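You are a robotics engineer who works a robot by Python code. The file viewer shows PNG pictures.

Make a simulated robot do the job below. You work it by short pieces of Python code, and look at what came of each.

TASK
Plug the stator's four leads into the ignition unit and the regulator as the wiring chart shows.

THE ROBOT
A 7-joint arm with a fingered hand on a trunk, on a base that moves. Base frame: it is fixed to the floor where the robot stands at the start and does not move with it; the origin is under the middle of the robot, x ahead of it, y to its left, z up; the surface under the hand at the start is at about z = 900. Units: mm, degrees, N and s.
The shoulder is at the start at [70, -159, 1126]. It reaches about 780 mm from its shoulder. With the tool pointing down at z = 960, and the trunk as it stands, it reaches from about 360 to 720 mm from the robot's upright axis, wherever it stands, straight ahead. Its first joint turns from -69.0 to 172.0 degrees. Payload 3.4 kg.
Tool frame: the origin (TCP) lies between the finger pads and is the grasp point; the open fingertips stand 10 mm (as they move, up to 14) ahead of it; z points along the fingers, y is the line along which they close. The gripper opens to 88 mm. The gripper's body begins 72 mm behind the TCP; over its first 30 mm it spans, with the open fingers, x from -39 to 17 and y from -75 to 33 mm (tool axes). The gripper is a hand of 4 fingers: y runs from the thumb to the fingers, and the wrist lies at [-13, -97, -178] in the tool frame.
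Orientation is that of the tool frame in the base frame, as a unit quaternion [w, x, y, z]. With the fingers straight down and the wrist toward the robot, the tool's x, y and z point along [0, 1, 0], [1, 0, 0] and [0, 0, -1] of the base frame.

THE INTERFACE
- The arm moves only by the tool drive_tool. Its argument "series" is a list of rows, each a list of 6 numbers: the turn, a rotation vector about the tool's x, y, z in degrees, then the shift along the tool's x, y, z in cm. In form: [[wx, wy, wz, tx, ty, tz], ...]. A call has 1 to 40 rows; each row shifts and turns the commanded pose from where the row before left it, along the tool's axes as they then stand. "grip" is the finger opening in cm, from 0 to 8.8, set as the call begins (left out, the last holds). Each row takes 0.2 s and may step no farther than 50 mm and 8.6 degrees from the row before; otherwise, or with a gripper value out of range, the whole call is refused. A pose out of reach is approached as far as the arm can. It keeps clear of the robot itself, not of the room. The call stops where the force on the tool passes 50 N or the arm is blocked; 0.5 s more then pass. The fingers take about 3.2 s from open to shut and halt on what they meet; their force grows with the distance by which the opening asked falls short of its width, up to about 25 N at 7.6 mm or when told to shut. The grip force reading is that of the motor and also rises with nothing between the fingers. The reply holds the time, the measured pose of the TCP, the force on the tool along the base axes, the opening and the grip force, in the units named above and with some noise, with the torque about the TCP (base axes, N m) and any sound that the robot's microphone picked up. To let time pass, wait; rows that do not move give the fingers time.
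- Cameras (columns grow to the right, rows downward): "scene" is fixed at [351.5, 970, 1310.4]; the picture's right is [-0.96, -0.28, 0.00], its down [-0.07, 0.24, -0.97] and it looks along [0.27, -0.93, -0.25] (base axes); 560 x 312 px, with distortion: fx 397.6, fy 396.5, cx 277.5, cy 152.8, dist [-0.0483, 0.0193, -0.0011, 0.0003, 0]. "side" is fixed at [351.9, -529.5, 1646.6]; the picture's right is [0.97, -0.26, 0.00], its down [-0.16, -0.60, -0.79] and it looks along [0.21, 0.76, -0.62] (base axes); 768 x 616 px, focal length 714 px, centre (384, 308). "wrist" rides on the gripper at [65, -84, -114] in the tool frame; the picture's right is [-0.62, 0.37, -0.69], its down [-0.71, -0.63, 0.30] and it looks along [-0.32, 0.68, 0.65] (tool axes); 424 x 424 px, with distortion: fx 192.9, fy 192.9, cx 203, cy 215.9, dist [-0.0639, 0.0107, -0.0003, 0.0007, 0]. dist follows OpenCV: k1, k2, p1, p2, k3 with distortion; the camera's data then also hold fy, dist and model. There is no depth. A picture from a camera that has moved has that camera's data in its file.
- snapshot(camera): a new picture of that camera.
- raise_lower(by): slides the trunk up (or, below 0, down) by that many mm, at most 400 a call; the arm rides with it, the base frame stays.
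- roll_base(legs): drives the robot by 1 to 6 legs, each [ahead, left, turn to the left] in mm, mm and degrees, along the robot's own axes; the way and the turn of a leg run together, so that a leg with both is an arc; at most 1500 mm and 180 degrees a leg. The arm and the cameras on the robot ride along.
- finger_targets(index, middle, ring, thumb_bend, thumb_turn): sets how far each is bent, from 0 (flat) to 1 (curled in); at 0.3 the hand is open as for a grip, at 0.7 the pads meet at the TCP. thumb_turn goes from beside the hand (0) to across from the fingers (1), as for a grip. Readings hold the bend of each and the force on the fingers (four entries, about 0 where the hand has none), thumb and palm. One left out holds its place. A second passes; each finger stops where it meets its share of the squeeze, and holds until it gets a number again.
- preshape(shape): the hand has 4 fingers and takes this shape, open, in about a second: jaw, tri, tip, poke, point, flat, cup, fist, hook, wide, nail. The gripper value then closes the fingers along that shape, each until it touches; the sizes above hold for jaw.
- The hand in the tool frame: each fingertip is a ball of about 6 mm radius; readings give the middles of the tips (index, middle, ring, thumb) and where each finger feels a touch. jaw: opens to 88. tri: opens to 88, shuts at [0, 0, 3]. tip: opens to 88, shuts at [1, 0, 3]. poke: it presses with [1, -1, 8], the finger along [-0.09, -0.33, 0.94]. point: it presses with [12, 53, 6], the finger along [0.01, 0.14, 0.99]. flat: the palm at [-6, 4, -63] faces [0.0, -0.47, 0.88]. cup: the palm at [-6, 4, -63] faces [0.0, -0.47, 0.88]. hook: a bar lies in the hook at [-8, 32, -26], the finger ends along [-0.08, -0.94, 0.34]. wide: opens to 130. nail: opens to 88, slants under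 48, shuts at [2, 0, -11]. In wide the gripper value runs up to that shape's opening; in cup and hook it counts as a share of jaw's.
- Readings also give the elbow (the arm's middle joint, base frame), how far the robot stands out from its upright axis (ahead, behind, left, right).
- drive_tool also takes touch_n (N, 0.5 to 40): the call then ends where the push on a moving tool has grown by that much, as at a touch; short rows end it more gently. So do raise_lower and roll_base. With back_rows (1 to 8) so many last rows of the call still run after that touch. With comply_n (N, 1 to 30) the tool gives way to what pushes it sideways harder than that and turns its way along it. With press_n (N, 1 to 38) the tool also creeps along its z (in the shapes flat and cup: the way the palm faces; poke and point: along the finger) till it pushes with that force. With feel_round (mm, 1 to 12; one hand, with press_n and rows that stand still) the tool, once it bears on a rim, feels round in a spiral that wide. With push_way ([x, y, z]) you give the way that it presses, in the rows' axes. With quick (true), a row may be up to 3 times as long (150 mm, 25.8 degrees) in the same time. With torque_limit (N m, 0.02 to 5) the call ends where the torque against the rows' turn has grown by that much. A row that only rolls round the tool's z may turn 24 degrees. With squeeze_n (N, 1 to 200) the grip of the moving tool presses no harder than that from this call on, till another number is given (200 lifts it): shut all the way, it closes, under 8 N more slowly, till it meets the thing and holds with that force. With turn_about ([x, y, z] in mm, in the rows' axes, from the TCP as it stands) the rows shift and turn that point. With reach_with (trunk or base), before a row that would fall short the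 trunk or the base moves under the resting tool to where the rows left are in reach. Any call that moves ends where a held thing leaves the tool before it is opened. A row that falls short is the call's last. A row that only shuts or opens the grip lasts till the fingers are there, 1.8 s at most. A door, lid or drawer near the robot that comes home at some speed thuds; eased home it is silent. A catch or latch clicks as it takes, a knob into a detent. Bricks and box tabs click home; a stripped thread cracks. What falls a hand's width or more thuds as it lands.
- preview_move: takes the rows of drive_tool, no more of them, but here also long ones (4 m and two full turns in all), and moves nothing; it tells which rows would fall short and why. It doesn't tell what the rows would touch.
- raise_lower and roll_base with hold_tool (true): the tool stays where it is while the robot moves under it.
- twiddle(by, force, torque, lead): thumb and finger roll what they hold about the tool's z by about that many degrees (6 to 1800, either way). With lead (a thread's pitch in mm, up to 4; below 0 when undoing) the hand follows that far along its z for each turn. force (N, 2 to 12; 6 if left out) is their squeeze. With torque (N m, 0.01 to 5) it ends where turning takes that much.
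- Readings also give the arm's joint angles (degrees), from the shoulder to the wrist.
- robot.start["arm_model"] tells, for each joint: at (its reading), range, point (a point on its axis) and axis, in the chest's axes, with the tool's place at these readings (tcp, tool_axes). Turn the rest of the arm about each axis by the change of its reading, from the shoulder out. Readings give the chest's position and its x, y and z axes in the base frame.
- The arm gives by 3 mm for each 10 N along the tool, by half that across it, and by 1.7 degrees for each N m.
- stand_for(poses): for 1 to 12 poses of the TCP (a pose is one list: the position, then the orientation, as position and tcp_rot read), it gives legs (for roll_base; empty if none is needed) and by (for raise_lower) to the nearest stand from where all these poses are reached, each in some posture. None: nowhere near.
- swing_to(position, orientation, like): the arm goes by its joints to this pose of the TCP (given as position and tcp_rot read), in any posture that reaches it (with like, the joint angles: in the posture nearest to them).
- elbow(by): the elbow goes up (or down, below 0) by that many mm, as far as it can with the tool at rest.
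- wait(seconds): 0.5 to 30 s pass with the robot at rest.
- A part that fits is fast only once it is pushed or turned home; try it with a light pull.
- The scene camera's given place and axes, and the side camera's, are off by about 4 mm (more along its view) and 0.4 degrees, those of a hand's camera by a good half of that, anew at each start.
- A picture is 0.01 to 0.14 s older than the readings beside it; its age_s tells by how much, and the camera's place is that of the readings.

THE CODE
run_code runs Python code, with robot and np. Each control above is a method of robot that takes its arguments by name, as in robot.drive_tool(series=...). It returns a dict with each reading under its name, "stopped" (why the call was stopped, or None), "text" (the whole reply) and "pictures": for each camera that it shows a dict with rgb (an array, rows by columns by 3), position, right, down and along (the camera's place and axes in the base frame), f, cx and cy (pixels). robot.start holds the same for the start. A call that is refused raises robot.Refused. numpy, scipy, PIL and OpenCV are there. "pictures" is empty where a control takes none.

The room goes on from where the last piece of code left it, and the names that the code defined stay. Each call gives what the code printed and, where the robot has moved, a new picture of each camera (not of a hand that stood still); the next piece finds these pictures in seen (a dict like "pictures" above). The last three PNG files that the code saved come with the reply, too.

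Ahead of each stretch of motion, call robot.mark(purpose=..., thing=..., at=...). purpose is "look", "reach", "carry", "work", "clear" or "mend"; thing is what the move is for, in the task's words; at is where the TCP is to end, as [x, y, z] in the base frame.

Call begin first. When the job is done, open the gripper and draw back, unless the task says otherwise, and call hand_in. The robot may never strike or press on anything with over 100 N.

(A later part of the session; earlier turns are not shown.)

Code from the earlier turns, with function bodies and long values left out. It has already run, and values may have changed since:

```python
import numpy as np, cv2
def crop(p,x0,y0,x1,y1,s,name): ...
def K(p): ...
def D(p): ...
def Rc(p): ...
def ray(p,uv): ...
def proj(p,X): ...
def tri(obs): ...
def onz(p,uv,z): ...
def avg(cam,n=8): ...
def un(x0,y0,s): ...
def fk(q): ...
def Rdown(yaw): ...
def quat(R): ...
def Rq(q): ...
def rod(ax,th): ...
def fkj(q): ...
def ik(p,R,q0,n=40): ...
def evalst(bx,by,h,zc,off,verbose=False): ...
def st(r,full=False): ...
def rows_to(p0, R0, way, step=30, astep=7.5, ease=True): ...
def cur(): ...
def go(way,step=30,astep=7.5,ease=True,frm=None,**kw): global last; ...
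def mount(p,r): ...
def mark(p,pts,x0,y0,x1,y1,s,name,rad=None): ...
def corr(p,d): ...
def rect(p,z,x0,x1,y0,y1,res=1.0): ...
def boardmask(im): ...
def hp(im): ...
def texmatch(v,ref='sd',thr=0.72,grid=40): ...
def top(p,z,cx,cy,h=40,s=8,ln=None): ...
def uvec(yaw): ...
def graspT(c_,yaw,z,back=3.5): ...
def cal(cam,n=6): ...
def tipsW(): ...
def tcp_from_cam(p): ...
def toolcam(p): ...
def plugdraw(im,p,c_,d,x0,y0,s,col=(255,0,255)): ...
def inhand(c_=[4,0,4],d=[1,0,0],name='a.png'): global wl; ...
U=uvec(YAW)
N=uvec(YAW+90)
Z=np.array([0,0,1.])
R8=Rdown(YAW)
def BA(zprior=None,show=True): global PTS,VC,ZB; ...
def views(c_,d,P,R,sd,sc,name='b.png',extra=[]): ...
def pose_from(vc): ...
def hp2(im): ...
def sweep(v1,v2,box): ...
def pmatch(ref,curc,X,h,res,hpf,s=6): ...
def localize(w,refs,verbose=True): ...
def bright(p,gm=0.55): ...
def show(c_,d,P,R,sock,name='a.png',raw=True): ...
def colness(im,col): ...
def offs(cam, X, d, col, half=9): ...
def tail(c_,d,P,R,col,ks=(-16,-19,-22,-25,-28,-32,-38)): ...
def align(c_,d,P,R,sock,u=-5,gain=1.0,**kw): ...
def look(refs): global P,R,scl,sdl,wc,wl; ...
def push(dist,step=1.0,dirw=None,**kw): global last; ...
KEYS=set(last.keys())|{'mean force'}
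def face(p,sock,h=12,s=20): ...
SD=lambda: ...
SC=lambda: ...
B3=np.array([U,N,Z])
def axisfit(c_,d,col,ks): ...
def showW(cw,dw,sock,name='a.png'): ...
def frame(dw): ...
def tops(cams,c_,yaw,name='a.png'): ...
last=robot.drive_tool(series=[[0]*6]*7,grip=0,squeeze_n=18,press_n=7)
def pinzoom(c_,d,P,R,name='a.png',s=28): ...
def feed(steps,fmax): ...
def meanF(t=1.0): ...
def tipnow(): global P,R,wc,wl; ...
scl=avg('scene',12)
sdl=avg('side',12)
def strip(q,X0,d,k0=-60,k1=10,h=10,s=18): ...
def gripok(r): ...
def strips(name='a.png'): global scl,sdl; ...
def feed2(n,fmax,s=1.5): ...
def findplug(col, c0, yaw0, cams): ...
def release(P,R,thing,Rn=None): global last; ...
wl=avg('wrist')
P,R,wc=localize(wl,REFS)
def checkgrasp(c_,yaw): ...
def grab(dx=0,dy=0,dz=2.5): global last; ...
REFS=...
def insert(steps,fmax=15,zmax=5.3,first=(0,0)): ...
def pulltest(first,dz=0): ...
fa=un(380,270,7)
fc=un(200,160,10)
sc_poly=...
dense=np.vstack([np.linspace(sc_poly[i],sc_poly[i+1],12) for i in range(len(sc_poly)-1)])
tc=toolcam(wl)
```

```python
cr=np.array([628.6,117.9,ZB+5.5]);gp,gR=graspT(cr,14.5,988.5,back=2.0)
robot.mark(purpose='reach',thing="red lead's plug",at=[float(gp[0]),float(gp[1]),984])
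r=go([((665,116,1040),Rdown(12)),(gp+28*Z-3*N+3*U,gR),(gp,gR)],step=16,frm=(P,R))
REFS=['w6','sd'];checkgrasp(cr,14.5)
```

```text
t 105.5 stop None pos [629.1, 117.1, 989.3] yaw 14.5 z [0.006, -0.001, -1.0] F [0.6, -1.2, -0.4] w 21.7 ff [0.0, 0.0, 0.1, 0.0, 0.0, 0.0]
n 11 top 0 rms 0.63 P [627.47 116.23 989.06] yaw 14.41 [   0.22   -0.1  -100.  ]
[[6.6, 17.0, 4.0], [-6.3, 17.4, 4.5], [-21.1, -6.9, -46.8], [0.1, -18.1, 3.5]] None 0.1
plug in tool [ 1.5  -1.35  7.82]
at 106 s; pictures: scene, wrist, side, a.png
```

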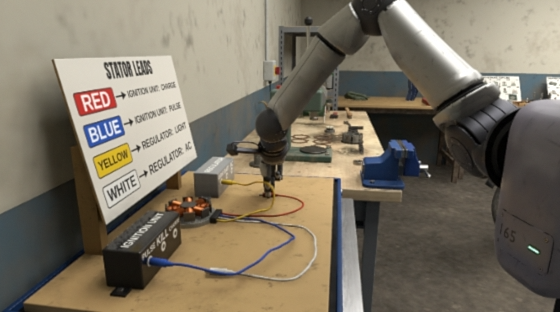

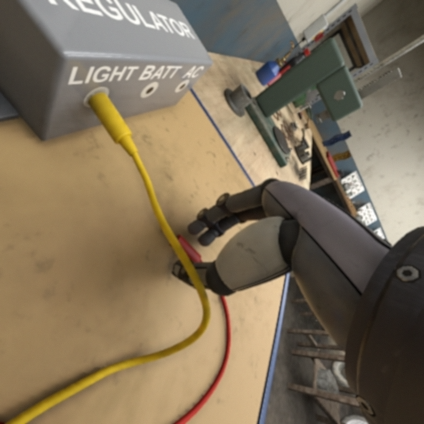

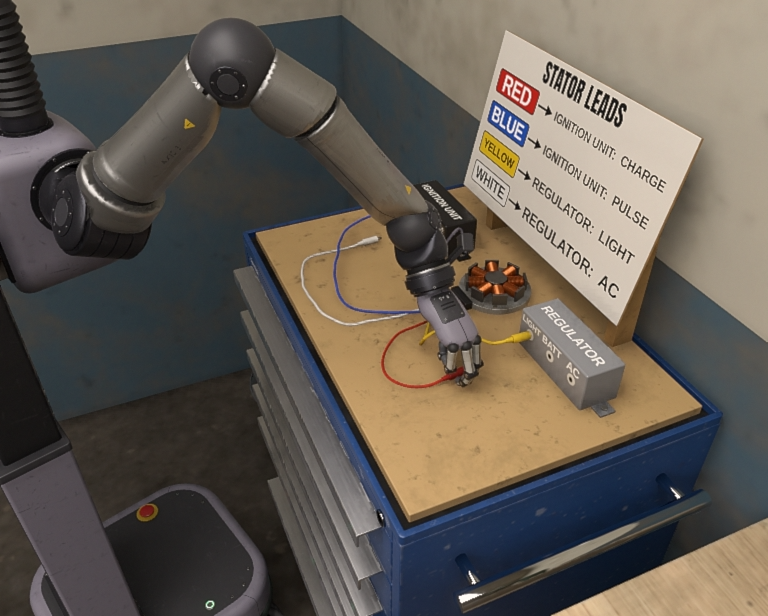

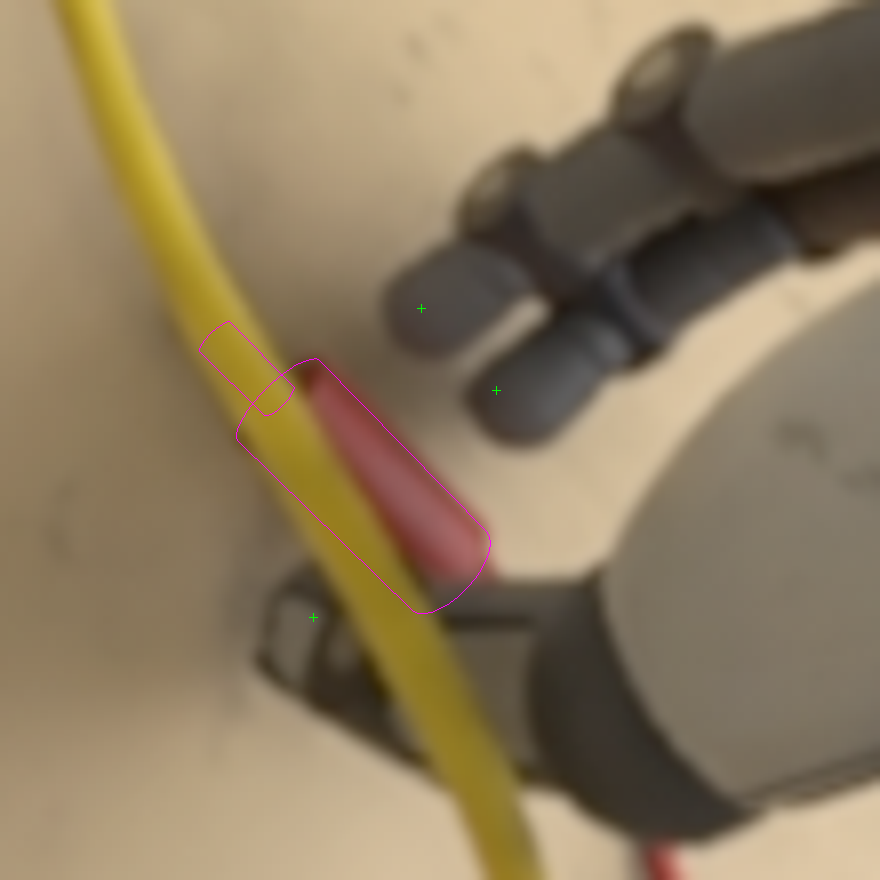

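```python
w8=wl;wc8=wc
grab(-0.7,-0.5,2.5)
wl=avg('wrist');P,R,wc=localize(wl,REFS)
SK=PTS['CHARGE'];cT=np.array([2,-1,3.0]);dT=np.array([1,0,0.])
Pn=SK-13*U-R8@(cT+[22,0,0])
robot.mark(purpose='carry',thing="red lead's plug to the ignition unit's CHARGE socket",at=[float(v) for v in Pn])
r=go([(P+25*Z-2*N,R)],step=12,frm=(P,R));print(r['fingertips'],r.get('touch'),r['finger_force'])
t_=r.get('touch')
if t_ and all(t_[i] is not None for i in(0,1,3)) and max(t_[0][2],t_[1][2],t_[3][2])<4.6:
    r=go([((628,135,1060),Rdown(12)),((628,250,1088),R8),((628,370,1062),R8),(Pn-18*U+12*Z-3*N,R8),(Pn,R8)],step=22,frm=(P+21.5*Z-2*N,R))
    REFS=['w7','sd'];look(REFS);tail(cT,dT,P,R,'red',ks=(-13,-16,-19,-22));show(cT,dT,P,R,SK)
```

```text
t 107.3 stop None pos [627.4, 116.1, 984.3] yaw 14.4 z [0.011, -0.005, -1.0] F [-0.6, -1.2, 8.9] w 15.4 ff [4.7, 0.3, 0.0, 0.0, 4.0, 0.0]
[[5.8, 12.0, 7.9], None, None, [3.6, -13.0, 8.2]]
t 109.1 stop None pos [627.6, 116.0, 984.3] yaw 14.4 z [0.011, -0.005, -1.0] F [1.6, -1.0, 7.6] w 10.6 ff [11.7, 6.8, 0.0, 0.0, 13.5, 0.1]
[[6.1, 8.5, 4.9], [-5.8, 6.0, 3.3], None, [0.0, -4.2, 1.5]] 18.2
n 11 top 0 rms 3.58 P [627.06 115.71 983.02] yaw 14.09 [  0.74  -0.96 -99.99]
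t 111.1 stop None pos [627.4, 114.3, 1005.9] yaw 14.5 z [0.004, 0.001, -1.0] F [0.3, 0.2, -0.1] w 9.9 ff [7.1, 6.3, 0.0, 0.0, 13.6, 0.1]
[[6.3, 8.5, 3.1], [-6.0, 9.4, 2.2], [-21.1, -4.3, -54.3], [0.1, -9.3, 0.8]] [[6.4, 5.2, 3.4], [-6.7, 6.5, 3.8], None, [0.0, -4.5, 1.7]] 17.7
t 115.5 stop None pos [658.5, 412.1, 1017.5] yaw 8.6 z [-0.007, 0.012, -1.0] F [-0.9, -0.1, -0.7] w 9.9 ff [7.2, 6.1, 0.0, 0.1, 13.4, 0.1]
n 8 top 4 rms 1.03 P [ 658.9   411.51 1016.17] yaw 8.52 [ -0.37   1.27 -99.99]
[[6.3, 8.5, 3.1], [-7.9, 8.4, 2.5], [-21.1, -4.3, -54.3], [0.8, -8.6, 0.8]] [[6.1, 5.8, 3.8], [-8.1, 6.0, 3.0], None, [1.0, -5.0, 1.4]] 17.9
-13 side 1.4 (w 7.4) scene 2.0 (w 8.6) tool [-11.    -0.54   0.96]
-16 side 1.1 (w 6.6) scene 2.1 (w 6.8) tool [-14.    -0.27   1.04]
-19 side 1.3 (w 6.0) scene 1.7 (w 5.2) tool [-17.    -0.79   1.23]
-22 side 1.2 (w 5.4) scene 1.6 (w 4.8) tool [-20.    -0.74   1.32]
tip rel socket (u,n,z) [-16.56   2.14   3.44] dir yaw/pitch [ 0.22 -0.1 ]
at 116 s; pictures: scene, wrist, side, a.png
```

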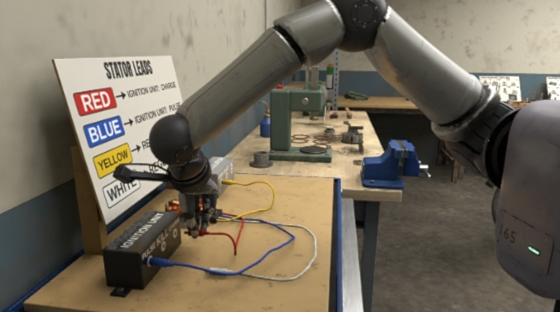

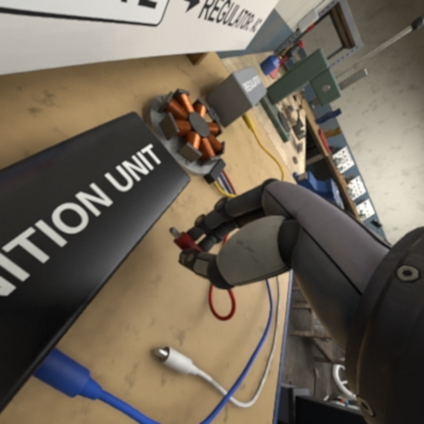

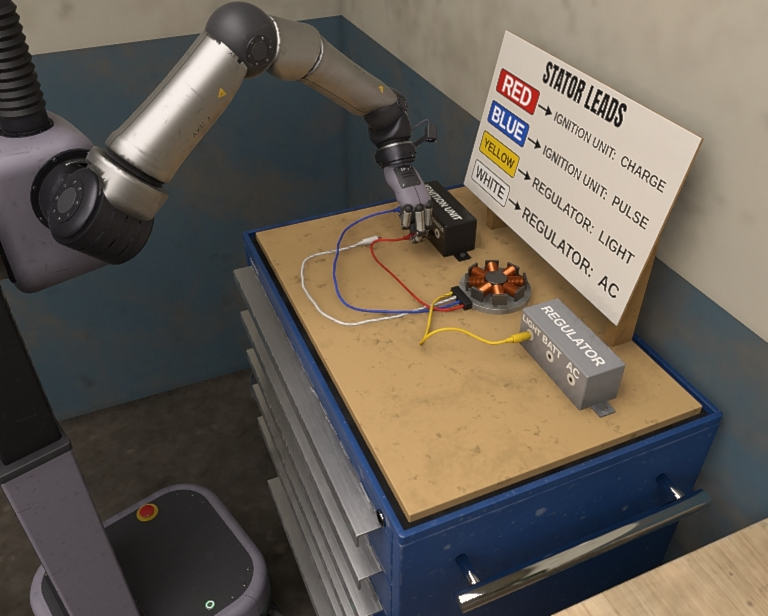

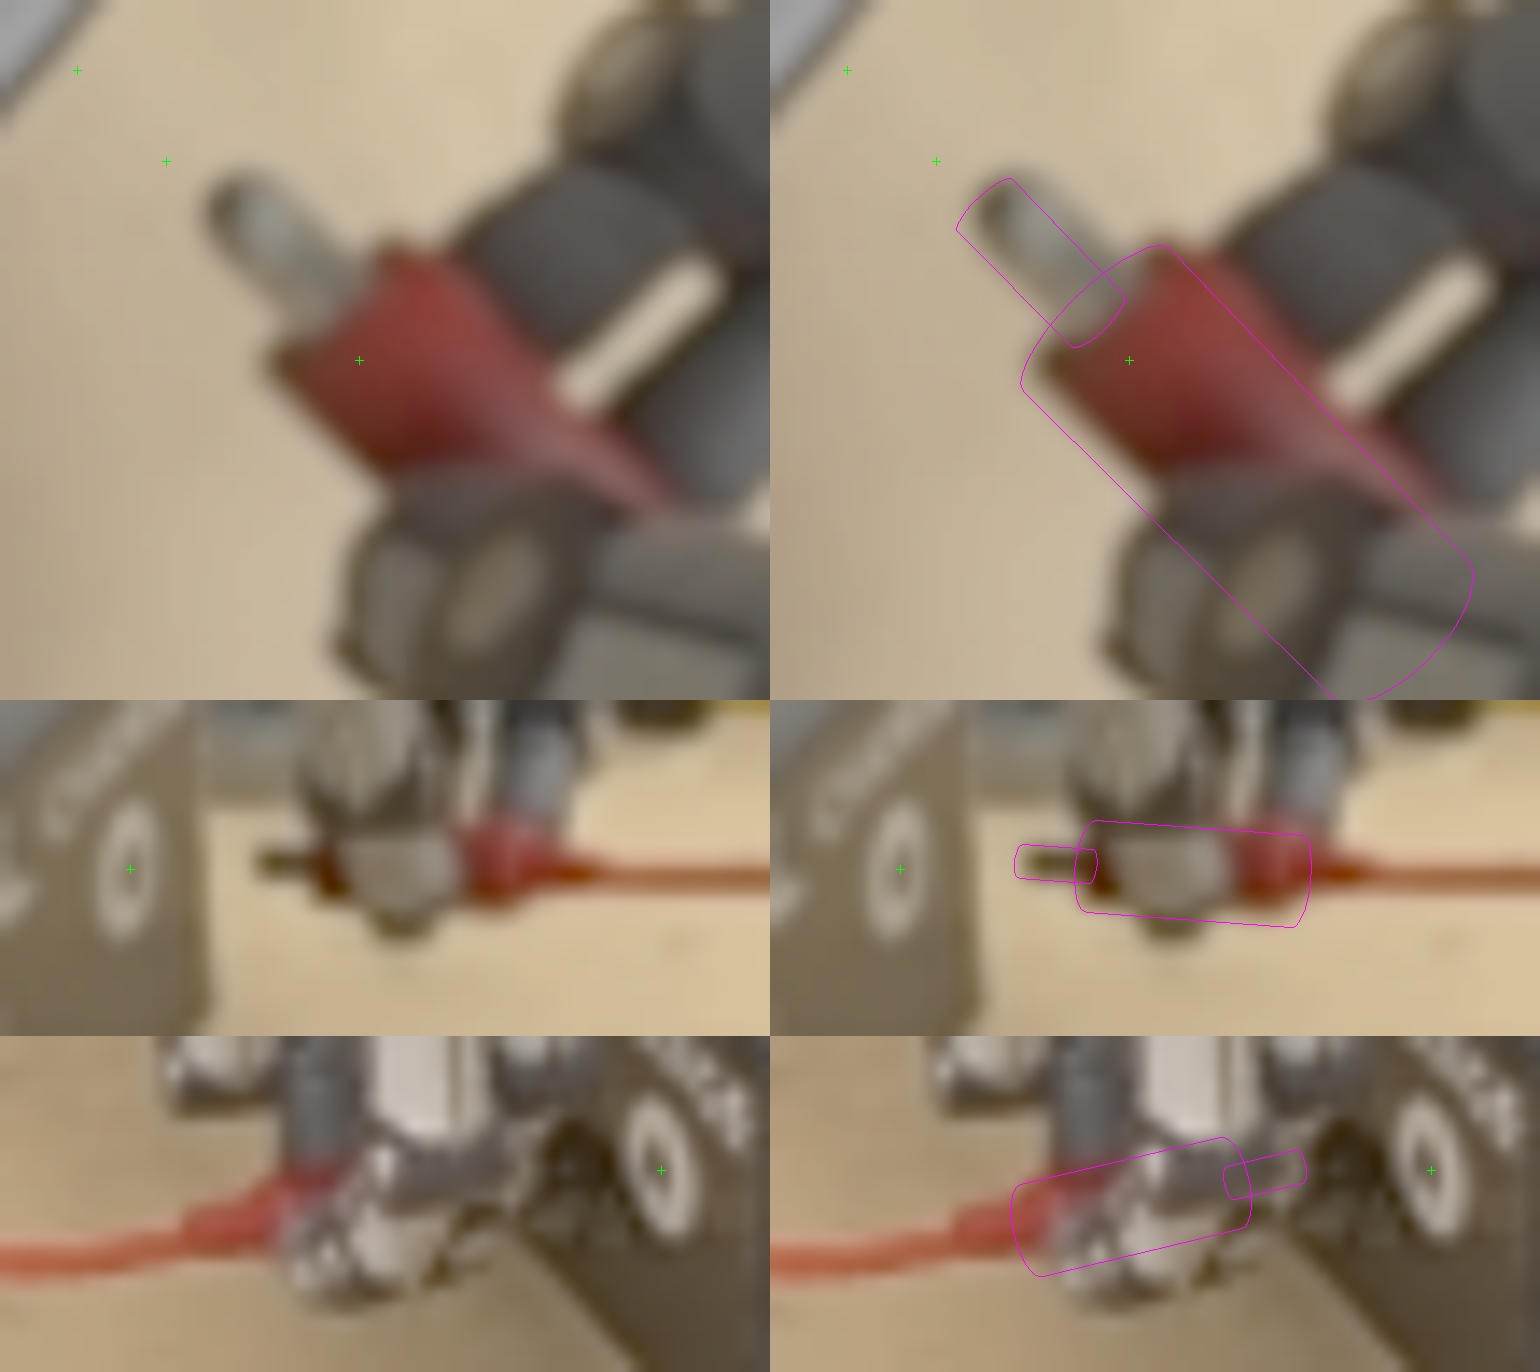

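```python
cT=np.array([1.7,-0.15,2.0]);dT=np.array([1,0.021,0.055])
show(cT,dT,P,R,SK,'b.png')
robot.mark(purpose='work',thing="red lead's plug into the CHARGE socket",at=[float(v) for v in SK+9*U-R8@(cT+22*dT)])
r=align(cT,dT,P,R,SK-0.3*N+0.2*Z,u=-3.5)
look(REFS);tail(cT,dT,P,R,'red',ks=(-13,-16,-19));show(cT,dT,P,R,SK)
```

```text
tip rel socket (u,n,z) [-16.9    0.83   3.21] dir yaw/pitch [-0.94 -3.26]
t 117.3 stop None pos [674.2, 412.7, 1013.6] yaw 9.6 z [0.048, 0.02, -0.999] F [0.0, -0.3, 0.1] w 10.5 ff [7.4, 6.4, 0.1, 0.0, 13.9, 0.0]
n 8 top 6 rms 0.85 P [ 673.04  412.27 1011.8 ] yaw 9.36 [  5.76   2.44 -99.8 ]
[[7.1, 8.7, 1.5], [-7.9, 10.0, 1.9], [-21.1, -4.3, -54.3], [0.8, -8.7, 2.1]] [[6.6, 4.4, 2.7], [-8.1, 5.9, 2.4], None, [0.0, -5.6, 1.2]] 17.9
-13 side 0.1 (w 7.6) scene 1.0 (w 9.0) tool [-11.26   0.39   0.59]
-16 side -0.6 (w 6.4) scene 1.0 (w 7.4) tool [-14.28   0.98   0.73]
-19 side -0.8 (w 5.8) scene 0.6 (w 6.2) tool [-17.29   0.74   0.94]
tip rel socket (u,n,z) [-2.64 -0.11  0.33] dir yaw/pitch [-0.1   0.32]
at 117 s; pictures: scene, wrist, side, b.png, a.png
```

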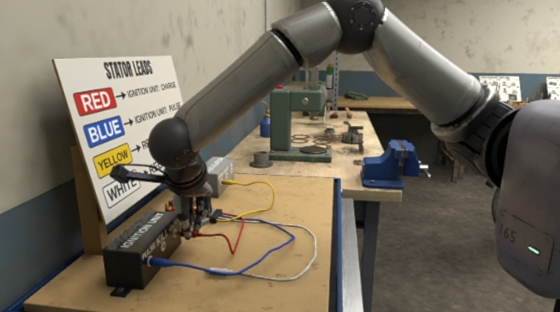

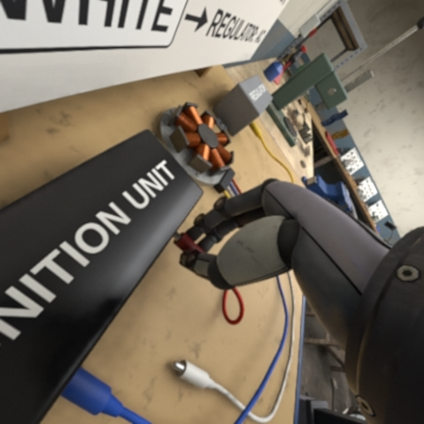

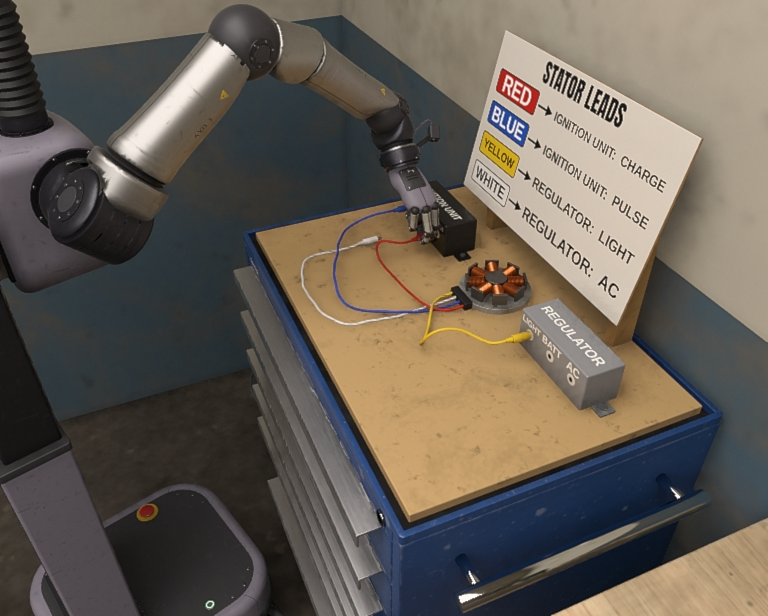

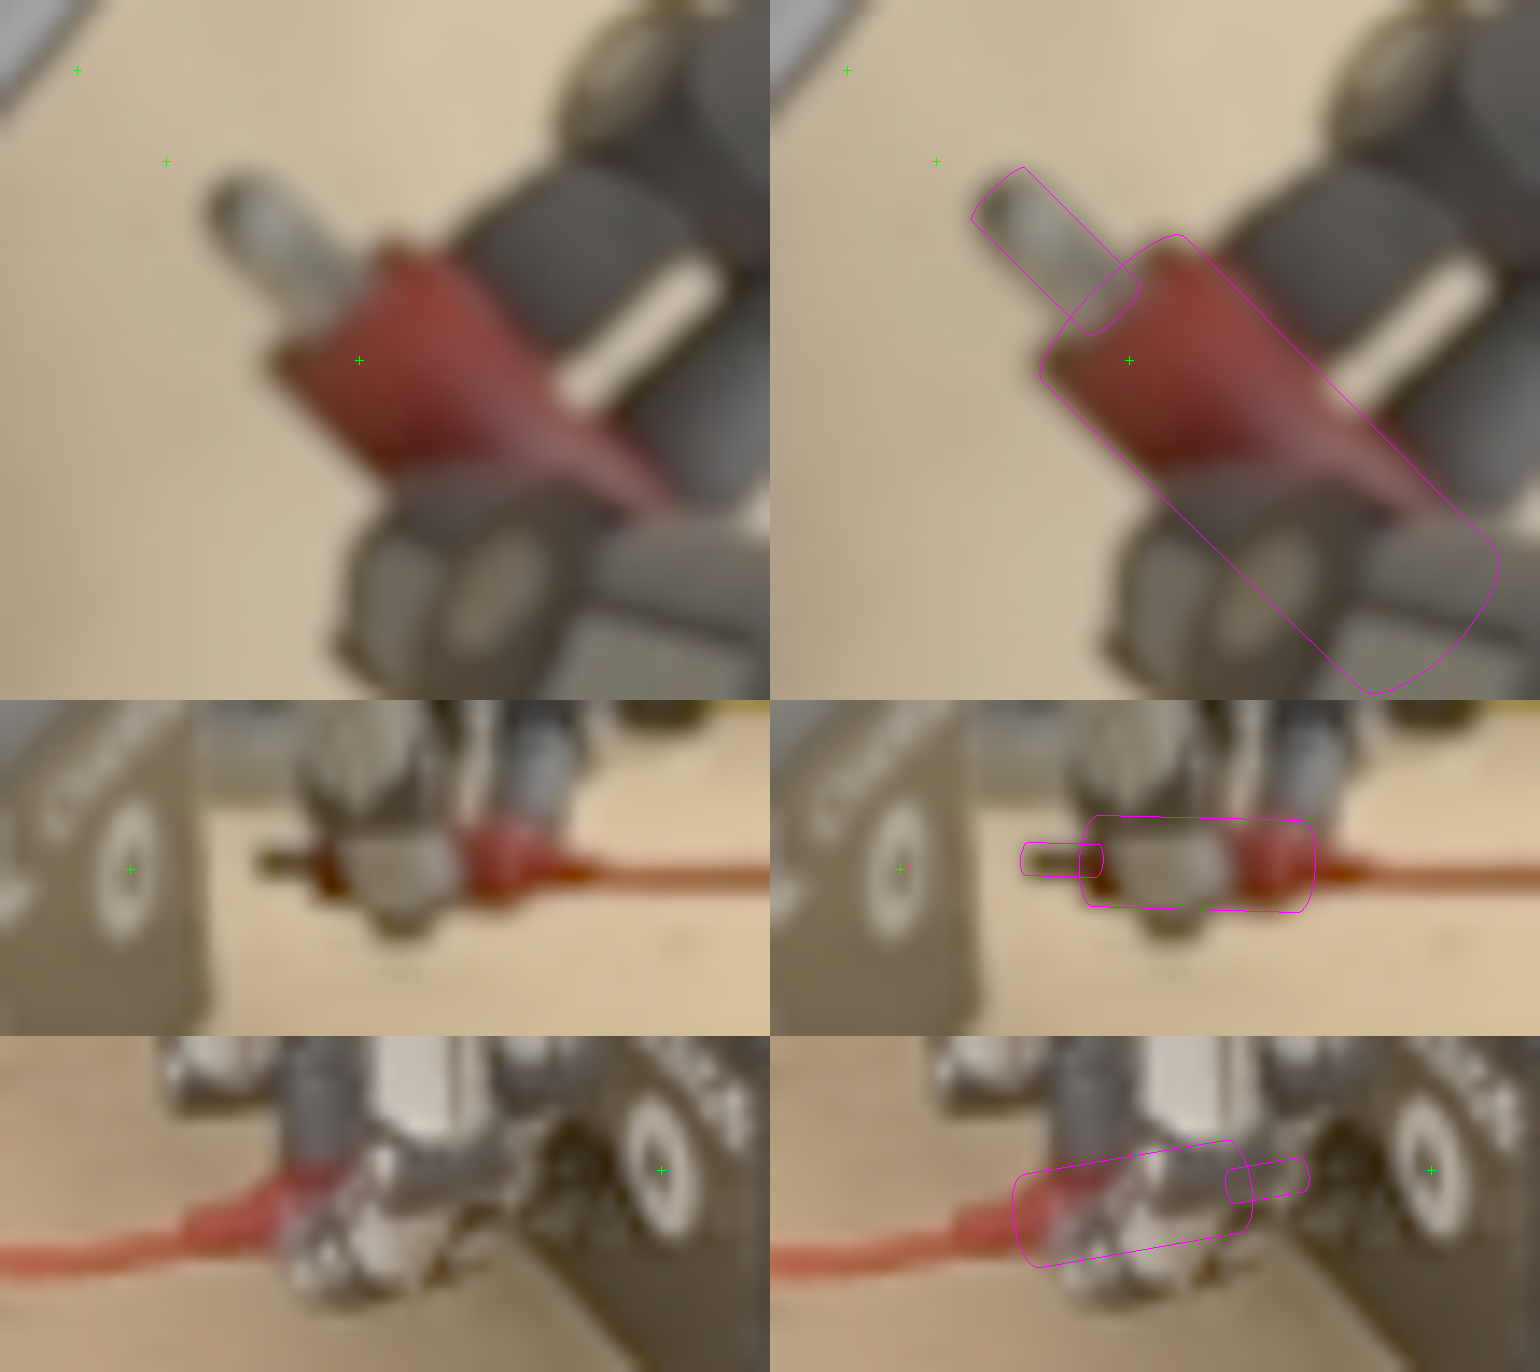

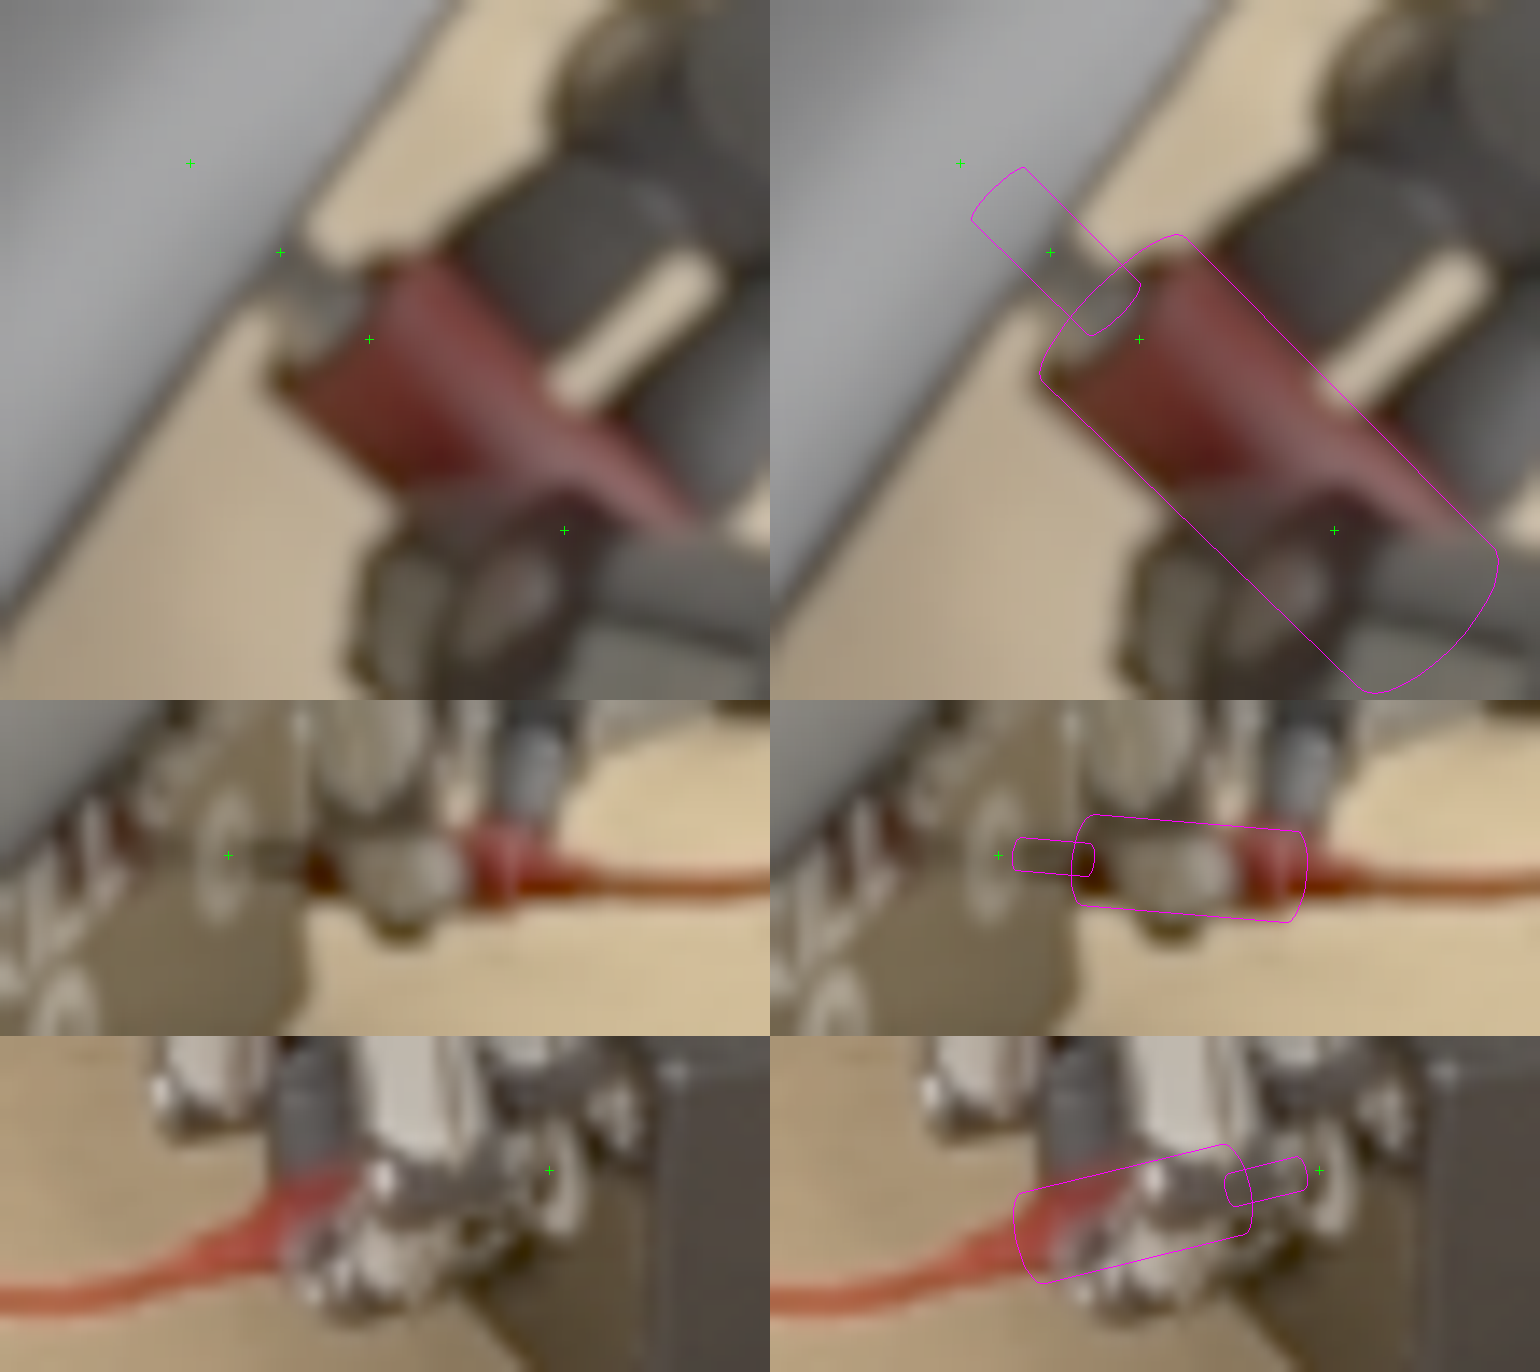

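```python
cT=np.array([1.3,-0.3,2.0]);dT=np.array([1,-0.04,0.055])
def insert(steps,fmax=16,zmax=5.3):
    F=np.zeros(3)
    for i,s in enumerate(steps):
        e=B3@(P+R@(cT+22*dT)-SK)-[0,-0.3,0.2]
        lat=-e[1:] if i==0 else np.clip(0.25*F[1:]-0.35*e[1:],-0.6,0.6)
        dv=s*U+lat[0]*N+lat[1]*Z
        r=push(np.linalg.norm(dv),dirw=dv/np.linalg.norm(dv),step=1.6,hold=2);tipnow()
        F=B3@np.array(r.get('mean force',r['force']));t_=r.get('touch')
        if 'heard' in r: return r['heard']
        if r['stopped'] or -F[0]>fmax: return 'force/stop'
        if not t_ or t_[0] is None or t_[1] is None or abs(t_[0][2]-t_[1][2])>2.5 or max(t_[0][2],t_[1][2])>zmax or min(t_[0][2],t_[1][2])<0 or abs(t_[0][1]-t_[1][1])>2.8: return 'grip'
print(insert([4,4.5,4,3,2.5,2,2]))
strips();print(last['text'])
```

```text
stop None | moved [ 5.48 -0.26 -0.7 ] F(u,n,z) [-1.29 -0.2  -0.12] [7.0, 6.7, 0.0, 0.0, 13.9, 0.0] {}
   rigid tip [ 0.37 -0.49 -0.14] [[6.1, 5.6, 2.9], [-8.0, 6.2, 3.5], None, [-0.1, -4.6, 2.1]]
stop None | moved [3.99 1.08 1.09] F(u,n,z) [-5.24 -0.41 -0.3 ] [6.4, 7.1, 0.0, 0.0, 13.8, 0.0] {}
   rigid tip [ 2.71 -0.72  0.37] [[6.7, 4.8, 3.4], [-8.0, 6.4, 2.9], None, [0.1, -4.5, 2.5]]
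stop None | moved [3.19 1.47 0.25] F(u,n,z) [-8.77  0.22  0.5 ] [6.2, 7.1, 0.1, 0.0, 14.3, 0.0] {}
   rigid tip [ 4.52 -0.55  0.1 ] [[6.7, 5.2, 3.4], [-8.3, 7.1, 2.8], None, [-0.4, -4.6, 2.1]]
stop None | moved [2.43 1.5  1.28] F(u,n,z) [-12.06  -0.08   0.47] [6.4, 6.6, 0.1, 0.0, 13.9, 0.0] {}
   rigid tip [ 6.05 -0.28  0.92] [[6.2, 4.5, 3.3], [-8.5, 6.1, 3.3], None, [-0.6, -4.1, 2.5]]
stop None | moved [3.6  1.59 2.26] F(u,n,z) [-13.61  -0.31   1.04] [6.5, 5.9, 0.0, 0.0, 13.4, 0.0] {}
   rigid tip [ 7.56 -0.08  1.58] [[6.6, 5.3, 3.0], [-8.4, 4.9, 2.7], None, [-1.2, -5.2, 1.9]]
stop None | moved [1.96 0.5  0.39] F(u,n,z) [-15.79   0.64   1.88] [6.8, 5.9, 0.1, 0.1, 14.4, 0.0] {}
   rigid tip [ 8.65 -0.27  1.54] [[6.7, 4.5, 3.0], [-8.6, 5.7, 2.3], None, [-2.7, -5.2, 1.7]]
stop None | moved [3.36 1.17 3.02] F(u,n,z) [-15.57   0.36   2.9 ] [12.9, 0.5, 0.1, 0.1, 4.4, 0.0] {}
   rigid tip [11.39 -0.45  2.45] [[12.5, 19.6, -16.8], [-7.9, 5.1, 5.3], None, [1.4, -6.3, 4.7]]
grip
time_s: 124.8
position: [688.0, 414.0, 1016.3]
tcp_rot: [-0.008, 0.996, 0.081, 0.025]
force: [-14.7, -1.8, 2.6]
mean force: [-15.46, -1.89, 2.9]
torque: [0.08, -0.15, -0.19]
gripper_width: 10.0
finger_force: 5.1
shape: tri
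bend: [0.69, 0.67, 1.0, 0.65, 1.0]
finger forces: [12.9, 0.5, 0.1, 0.1, 4.4, 0.0]
fingertips: [[6.6, 7.7, 3.1], [-8.6, 9.9, 2.0], [-21.3, -4.9, -51.3], [0.0, -9.8, 2.2]]
touch: [[12.5, 19.6, -16.8], [-7.9, 5.1, 5.3], -, [1.4, -6.3, 4.7]]
joint angles: [129.4, 2.6, 2.3, 75.5, -42.4, -68.9, 127.4]
elbow: [427.9, 394.9, 1341.3]
joints allow a turn about the tool's z of: [60.0, -230.0]
trunk travel left (down, up): [-808.0, 32.0]
robot x, y, heading: [82.5, 421.9, 24.6]
stands out: [653.0, 250.0, 262.0, 302.0]
chest position: [77.1, 419.4, 1184.1]
chest axes: [[0.9081, 0.4187, 0.0032], [-0.4187, 0.9081, -0.0004], [-0.003, -0.001, 1.0]]
at 125 s; pictures: scene, wrist, side, a.png
```

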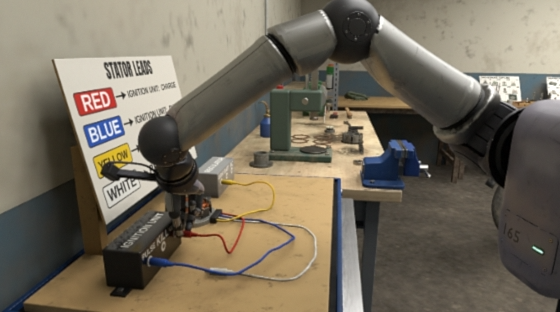

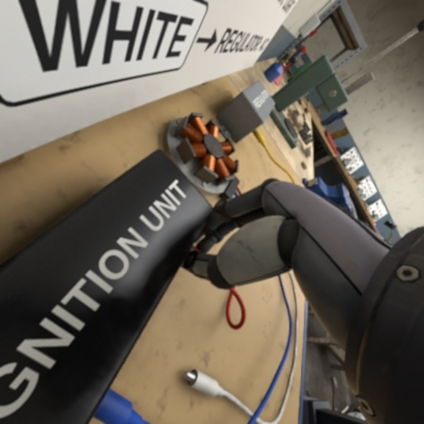

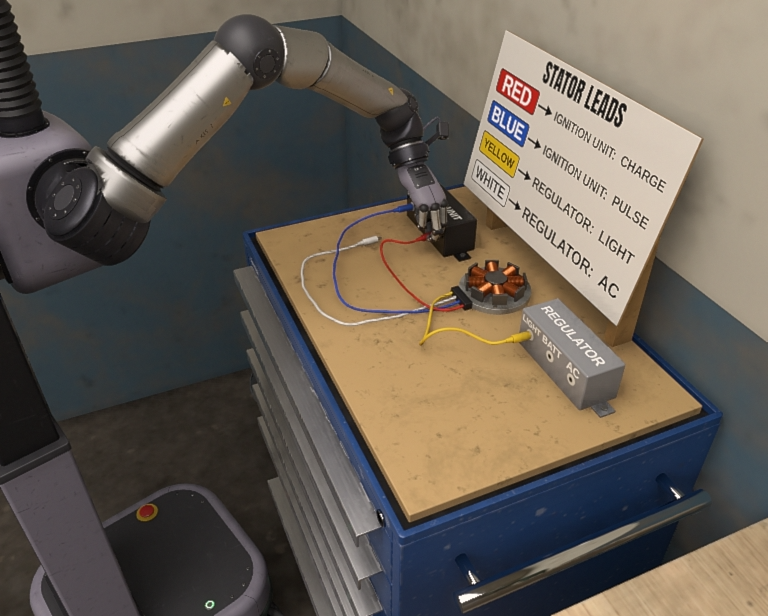

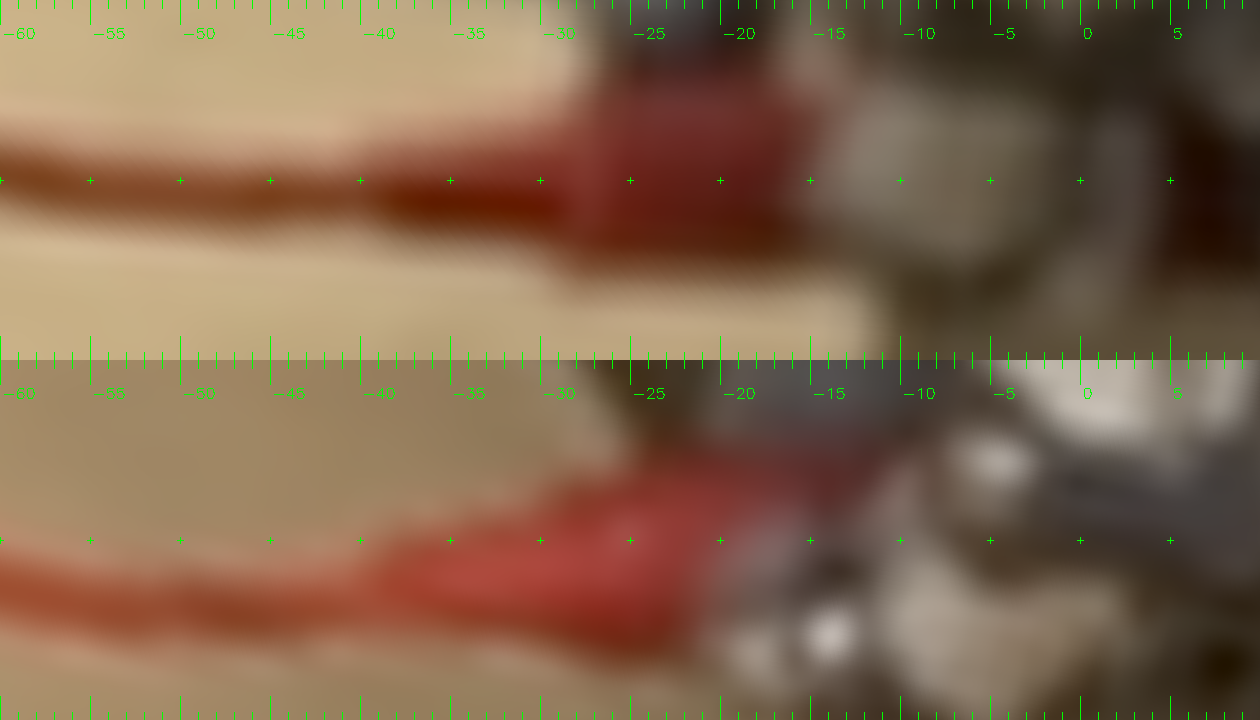

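```python
robot.mark(purpose='mend',thing="red lead's plug, slid in the fingers",at=[float(v) for v in P-6*U-2.5*Z])
dv=-13*U-1.5*Z-0.5*N
t=R.T@dv/10
last=robot.drive_tool(series=[[0,0,0]+[float(v) for v in t*k] for k in(0.08,0.1,0.1,0.1,0.12,0.2,0.2,0.1)]+[[0]*6]*2,grip=1.8);st(last);print({k:v for k,v in last.items() if k not in KEYS})
look(REFS);tipnow();strips()
```

```text
t 127.0 stop None pos [682.9, 412.8, 1010.2] yaw 9.6 z [0.05, 0.022, -0.998] F [-0.3, 1.0, -0.3] w 16.7 ff [0.1, 0.1, 0.0, 0.1, 0.1, 0.1]
{}
n 7 top 6 rms 0.39 P [ 682.71  411.49 1009.97] yaw 9.36 [  5.25   2.3  -99.84]
[[6.4, 12.6, 3.2], [-7.2, 13.0, 1.8], [-21.3, -4.9, -51.3], [-0.1, -14.9, 2.3]] None 0.0
   rigid tip [ 6.42 -0.8  -1.63] None
at 127 s; pictures: scene, wrist, side, a.png
```

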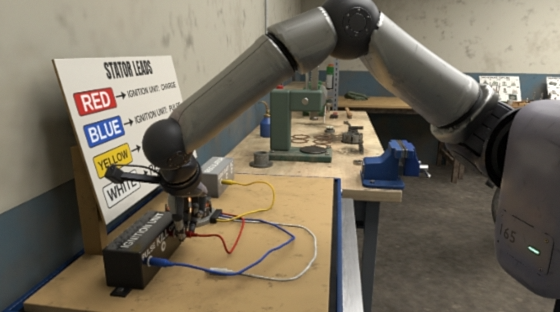

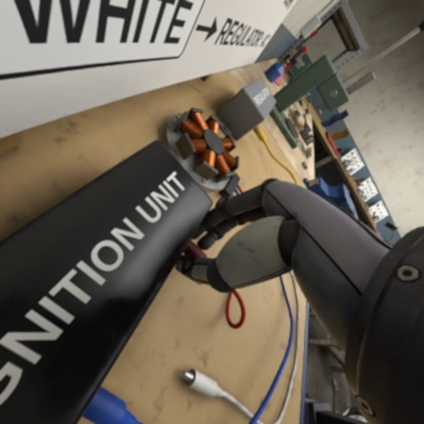

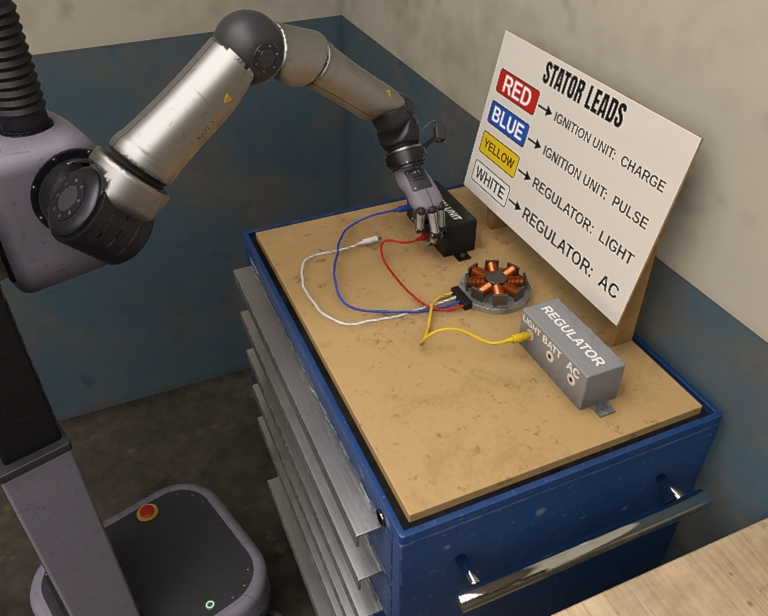

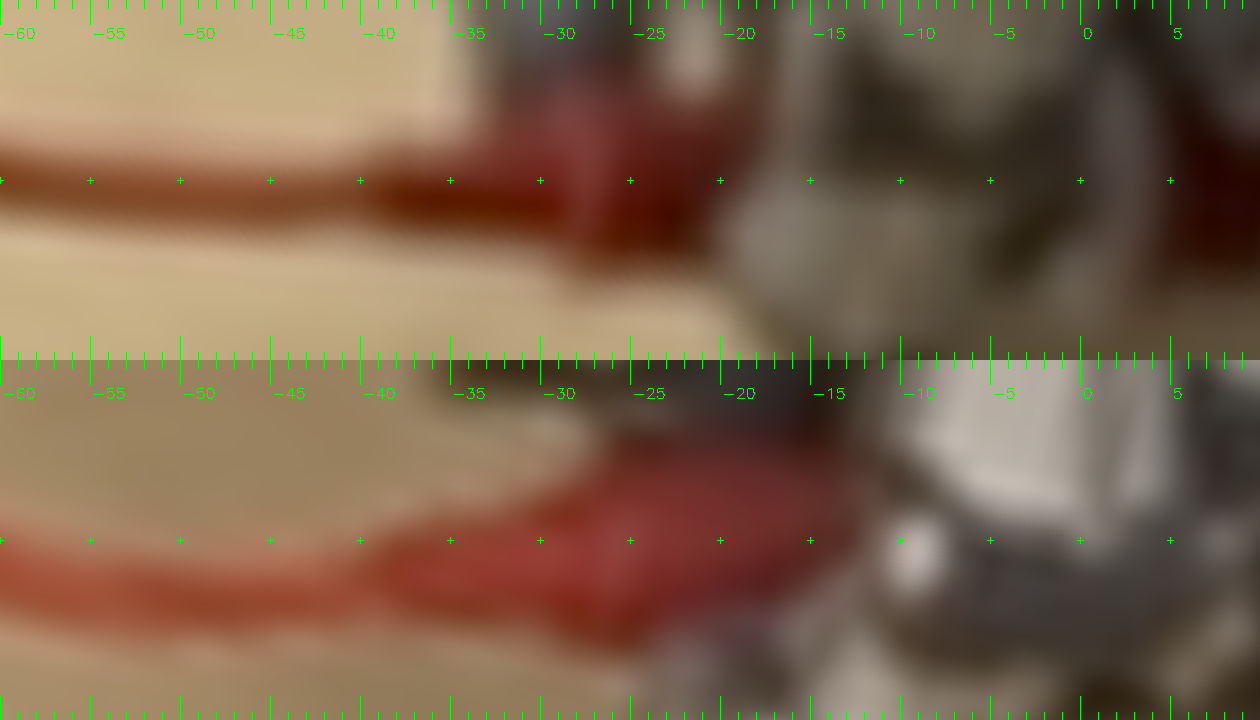

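```python
XS=axisfit(SK-28*U,U,'red',(-3,-6,-9))
cw=SK-15.3*U+0.5*((XS.mean(0)-SK)@N)*N+0.5*(XS.mean(0)-SK)[2]*Z
print('plug in tool',R.T@(cw-P))
cT=np.array([2.5,-1,2.3]);Pn=cw-R@cT
r=go([(Pn,R)],step=2,frm=(P,R),ease=False)
wl=avg('wrist');P,R,wc=localize(wl,REFS);print('plug in tool',R.T@(cw-P))
last=robot.drive_tool(series=[[0]*6]*6,grip=0,squeeze_n=24);st(last,True)
look(REFS);cT=R.T@(cw-P);dT=R.T@U;print(cT);tipnow();strips()
```

```text
-3 side -1.4 (w 7.0) scene 0.4 (w 8.4) [-31.06 -98.06  -0.44]
-6 side -1.6 (w 6.2) scene -0.2 (w 6.4) [-34.06 -97.79  -0.96]
-9 side -1.9 (w 5.6) scene -0.5 (w 5.6) [-37.06 -97.78  -1.31]
plug in tool [ 1.68 -1.62  0.83]
t 127.8 stop None pos [683.0, 413.2, 1012.6] yaw 9.6 z [0.05, 0.022, -0.998] F [-0.7, -0.6, -0.3] w 16.6 ff [0.1, 0.1, 0.0, 0.1, 0.0, 0.0]
n 7 top 6 rms 0.49 P [ 681.59  411.26 1010.95] yaw 9.35 [  5.16   2.06 -99.85]
plug in tool [ 2.77 -1.65  1.87]
time_s: 130.3
position: [683.1, 413.9, 1012.0]
tcp_rot: [-0.009, 0.996, 0.085, 0.025]
force: [-0.7, 2.7, 1.2]
mean force: [-1.14, 0.3, 0.32]
torque: [0.03, -0.04, 0.08]
gripper_width: 7.8
finger_force: 24.8
shape: tri
bend: [0.69, 0.7, 1.0, 0.65, 1.0]
finger forces: [10.3, 10.3, 0.0, 0.0, 22.9, 0.0]
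fingertips: [[1.0, 7.6, 2.8], [-10.3, 7.1, 3.0], [-21.3, -3.9, -55.0], [0.2, -10.2, 2.6]]
touch: [[1.0, 5.0, 2.8], [-11.1, 4.3, 2.8], -, [-0.1, -7.3, 2.2]]
joint angles: [131.5, 2.0, 2.1, 79.5, -42.6, -67.0, 128.7]
elbow: [420.6, 392.8, 1347.8]
joints allow a turn about the tool's z of: [80.0, -330.0]
trunk travel left (down, up): [-808.0, 32.0]
robot x, y, heading: [82.5, 422.0, 24.6]
stands out: [647.0, 249.0, 262.0, 297.0]
chest position: [82.0, 420.7, 1184.9]
chest axes: [[0.908, 0.4189, -0.0007], [-0.4189, 0.908, 0.0002], [0.0008, 0.0001, 1.0]]
n 6 top 6 rms 0.36 P [ 681.21  412.86 1011.82] yaw 9.64 [  4.87   1.94 -99.86]
[[1.0, 7.6, 2.8], [-10.3, 7.1, 3.0], [-21.3, -3.9, -55.0], [0.2, -10.2, 2.6]] [[1.0, 5.0, 2.8], [-11.1, 4.3, 2.8], None, [-0.1, -7.3, 2.2]] 24.8
[2.85 0.02 2.71]
   rigid tip [ 6.7  -0.8  -0.45] [[1.0, 5.0, 2.8], [-11.1, 4.3, 2.8], None, [-0.1, -7.3, 2.2]]
at 130 s; pictures: scene, wrist, side, a.png
```

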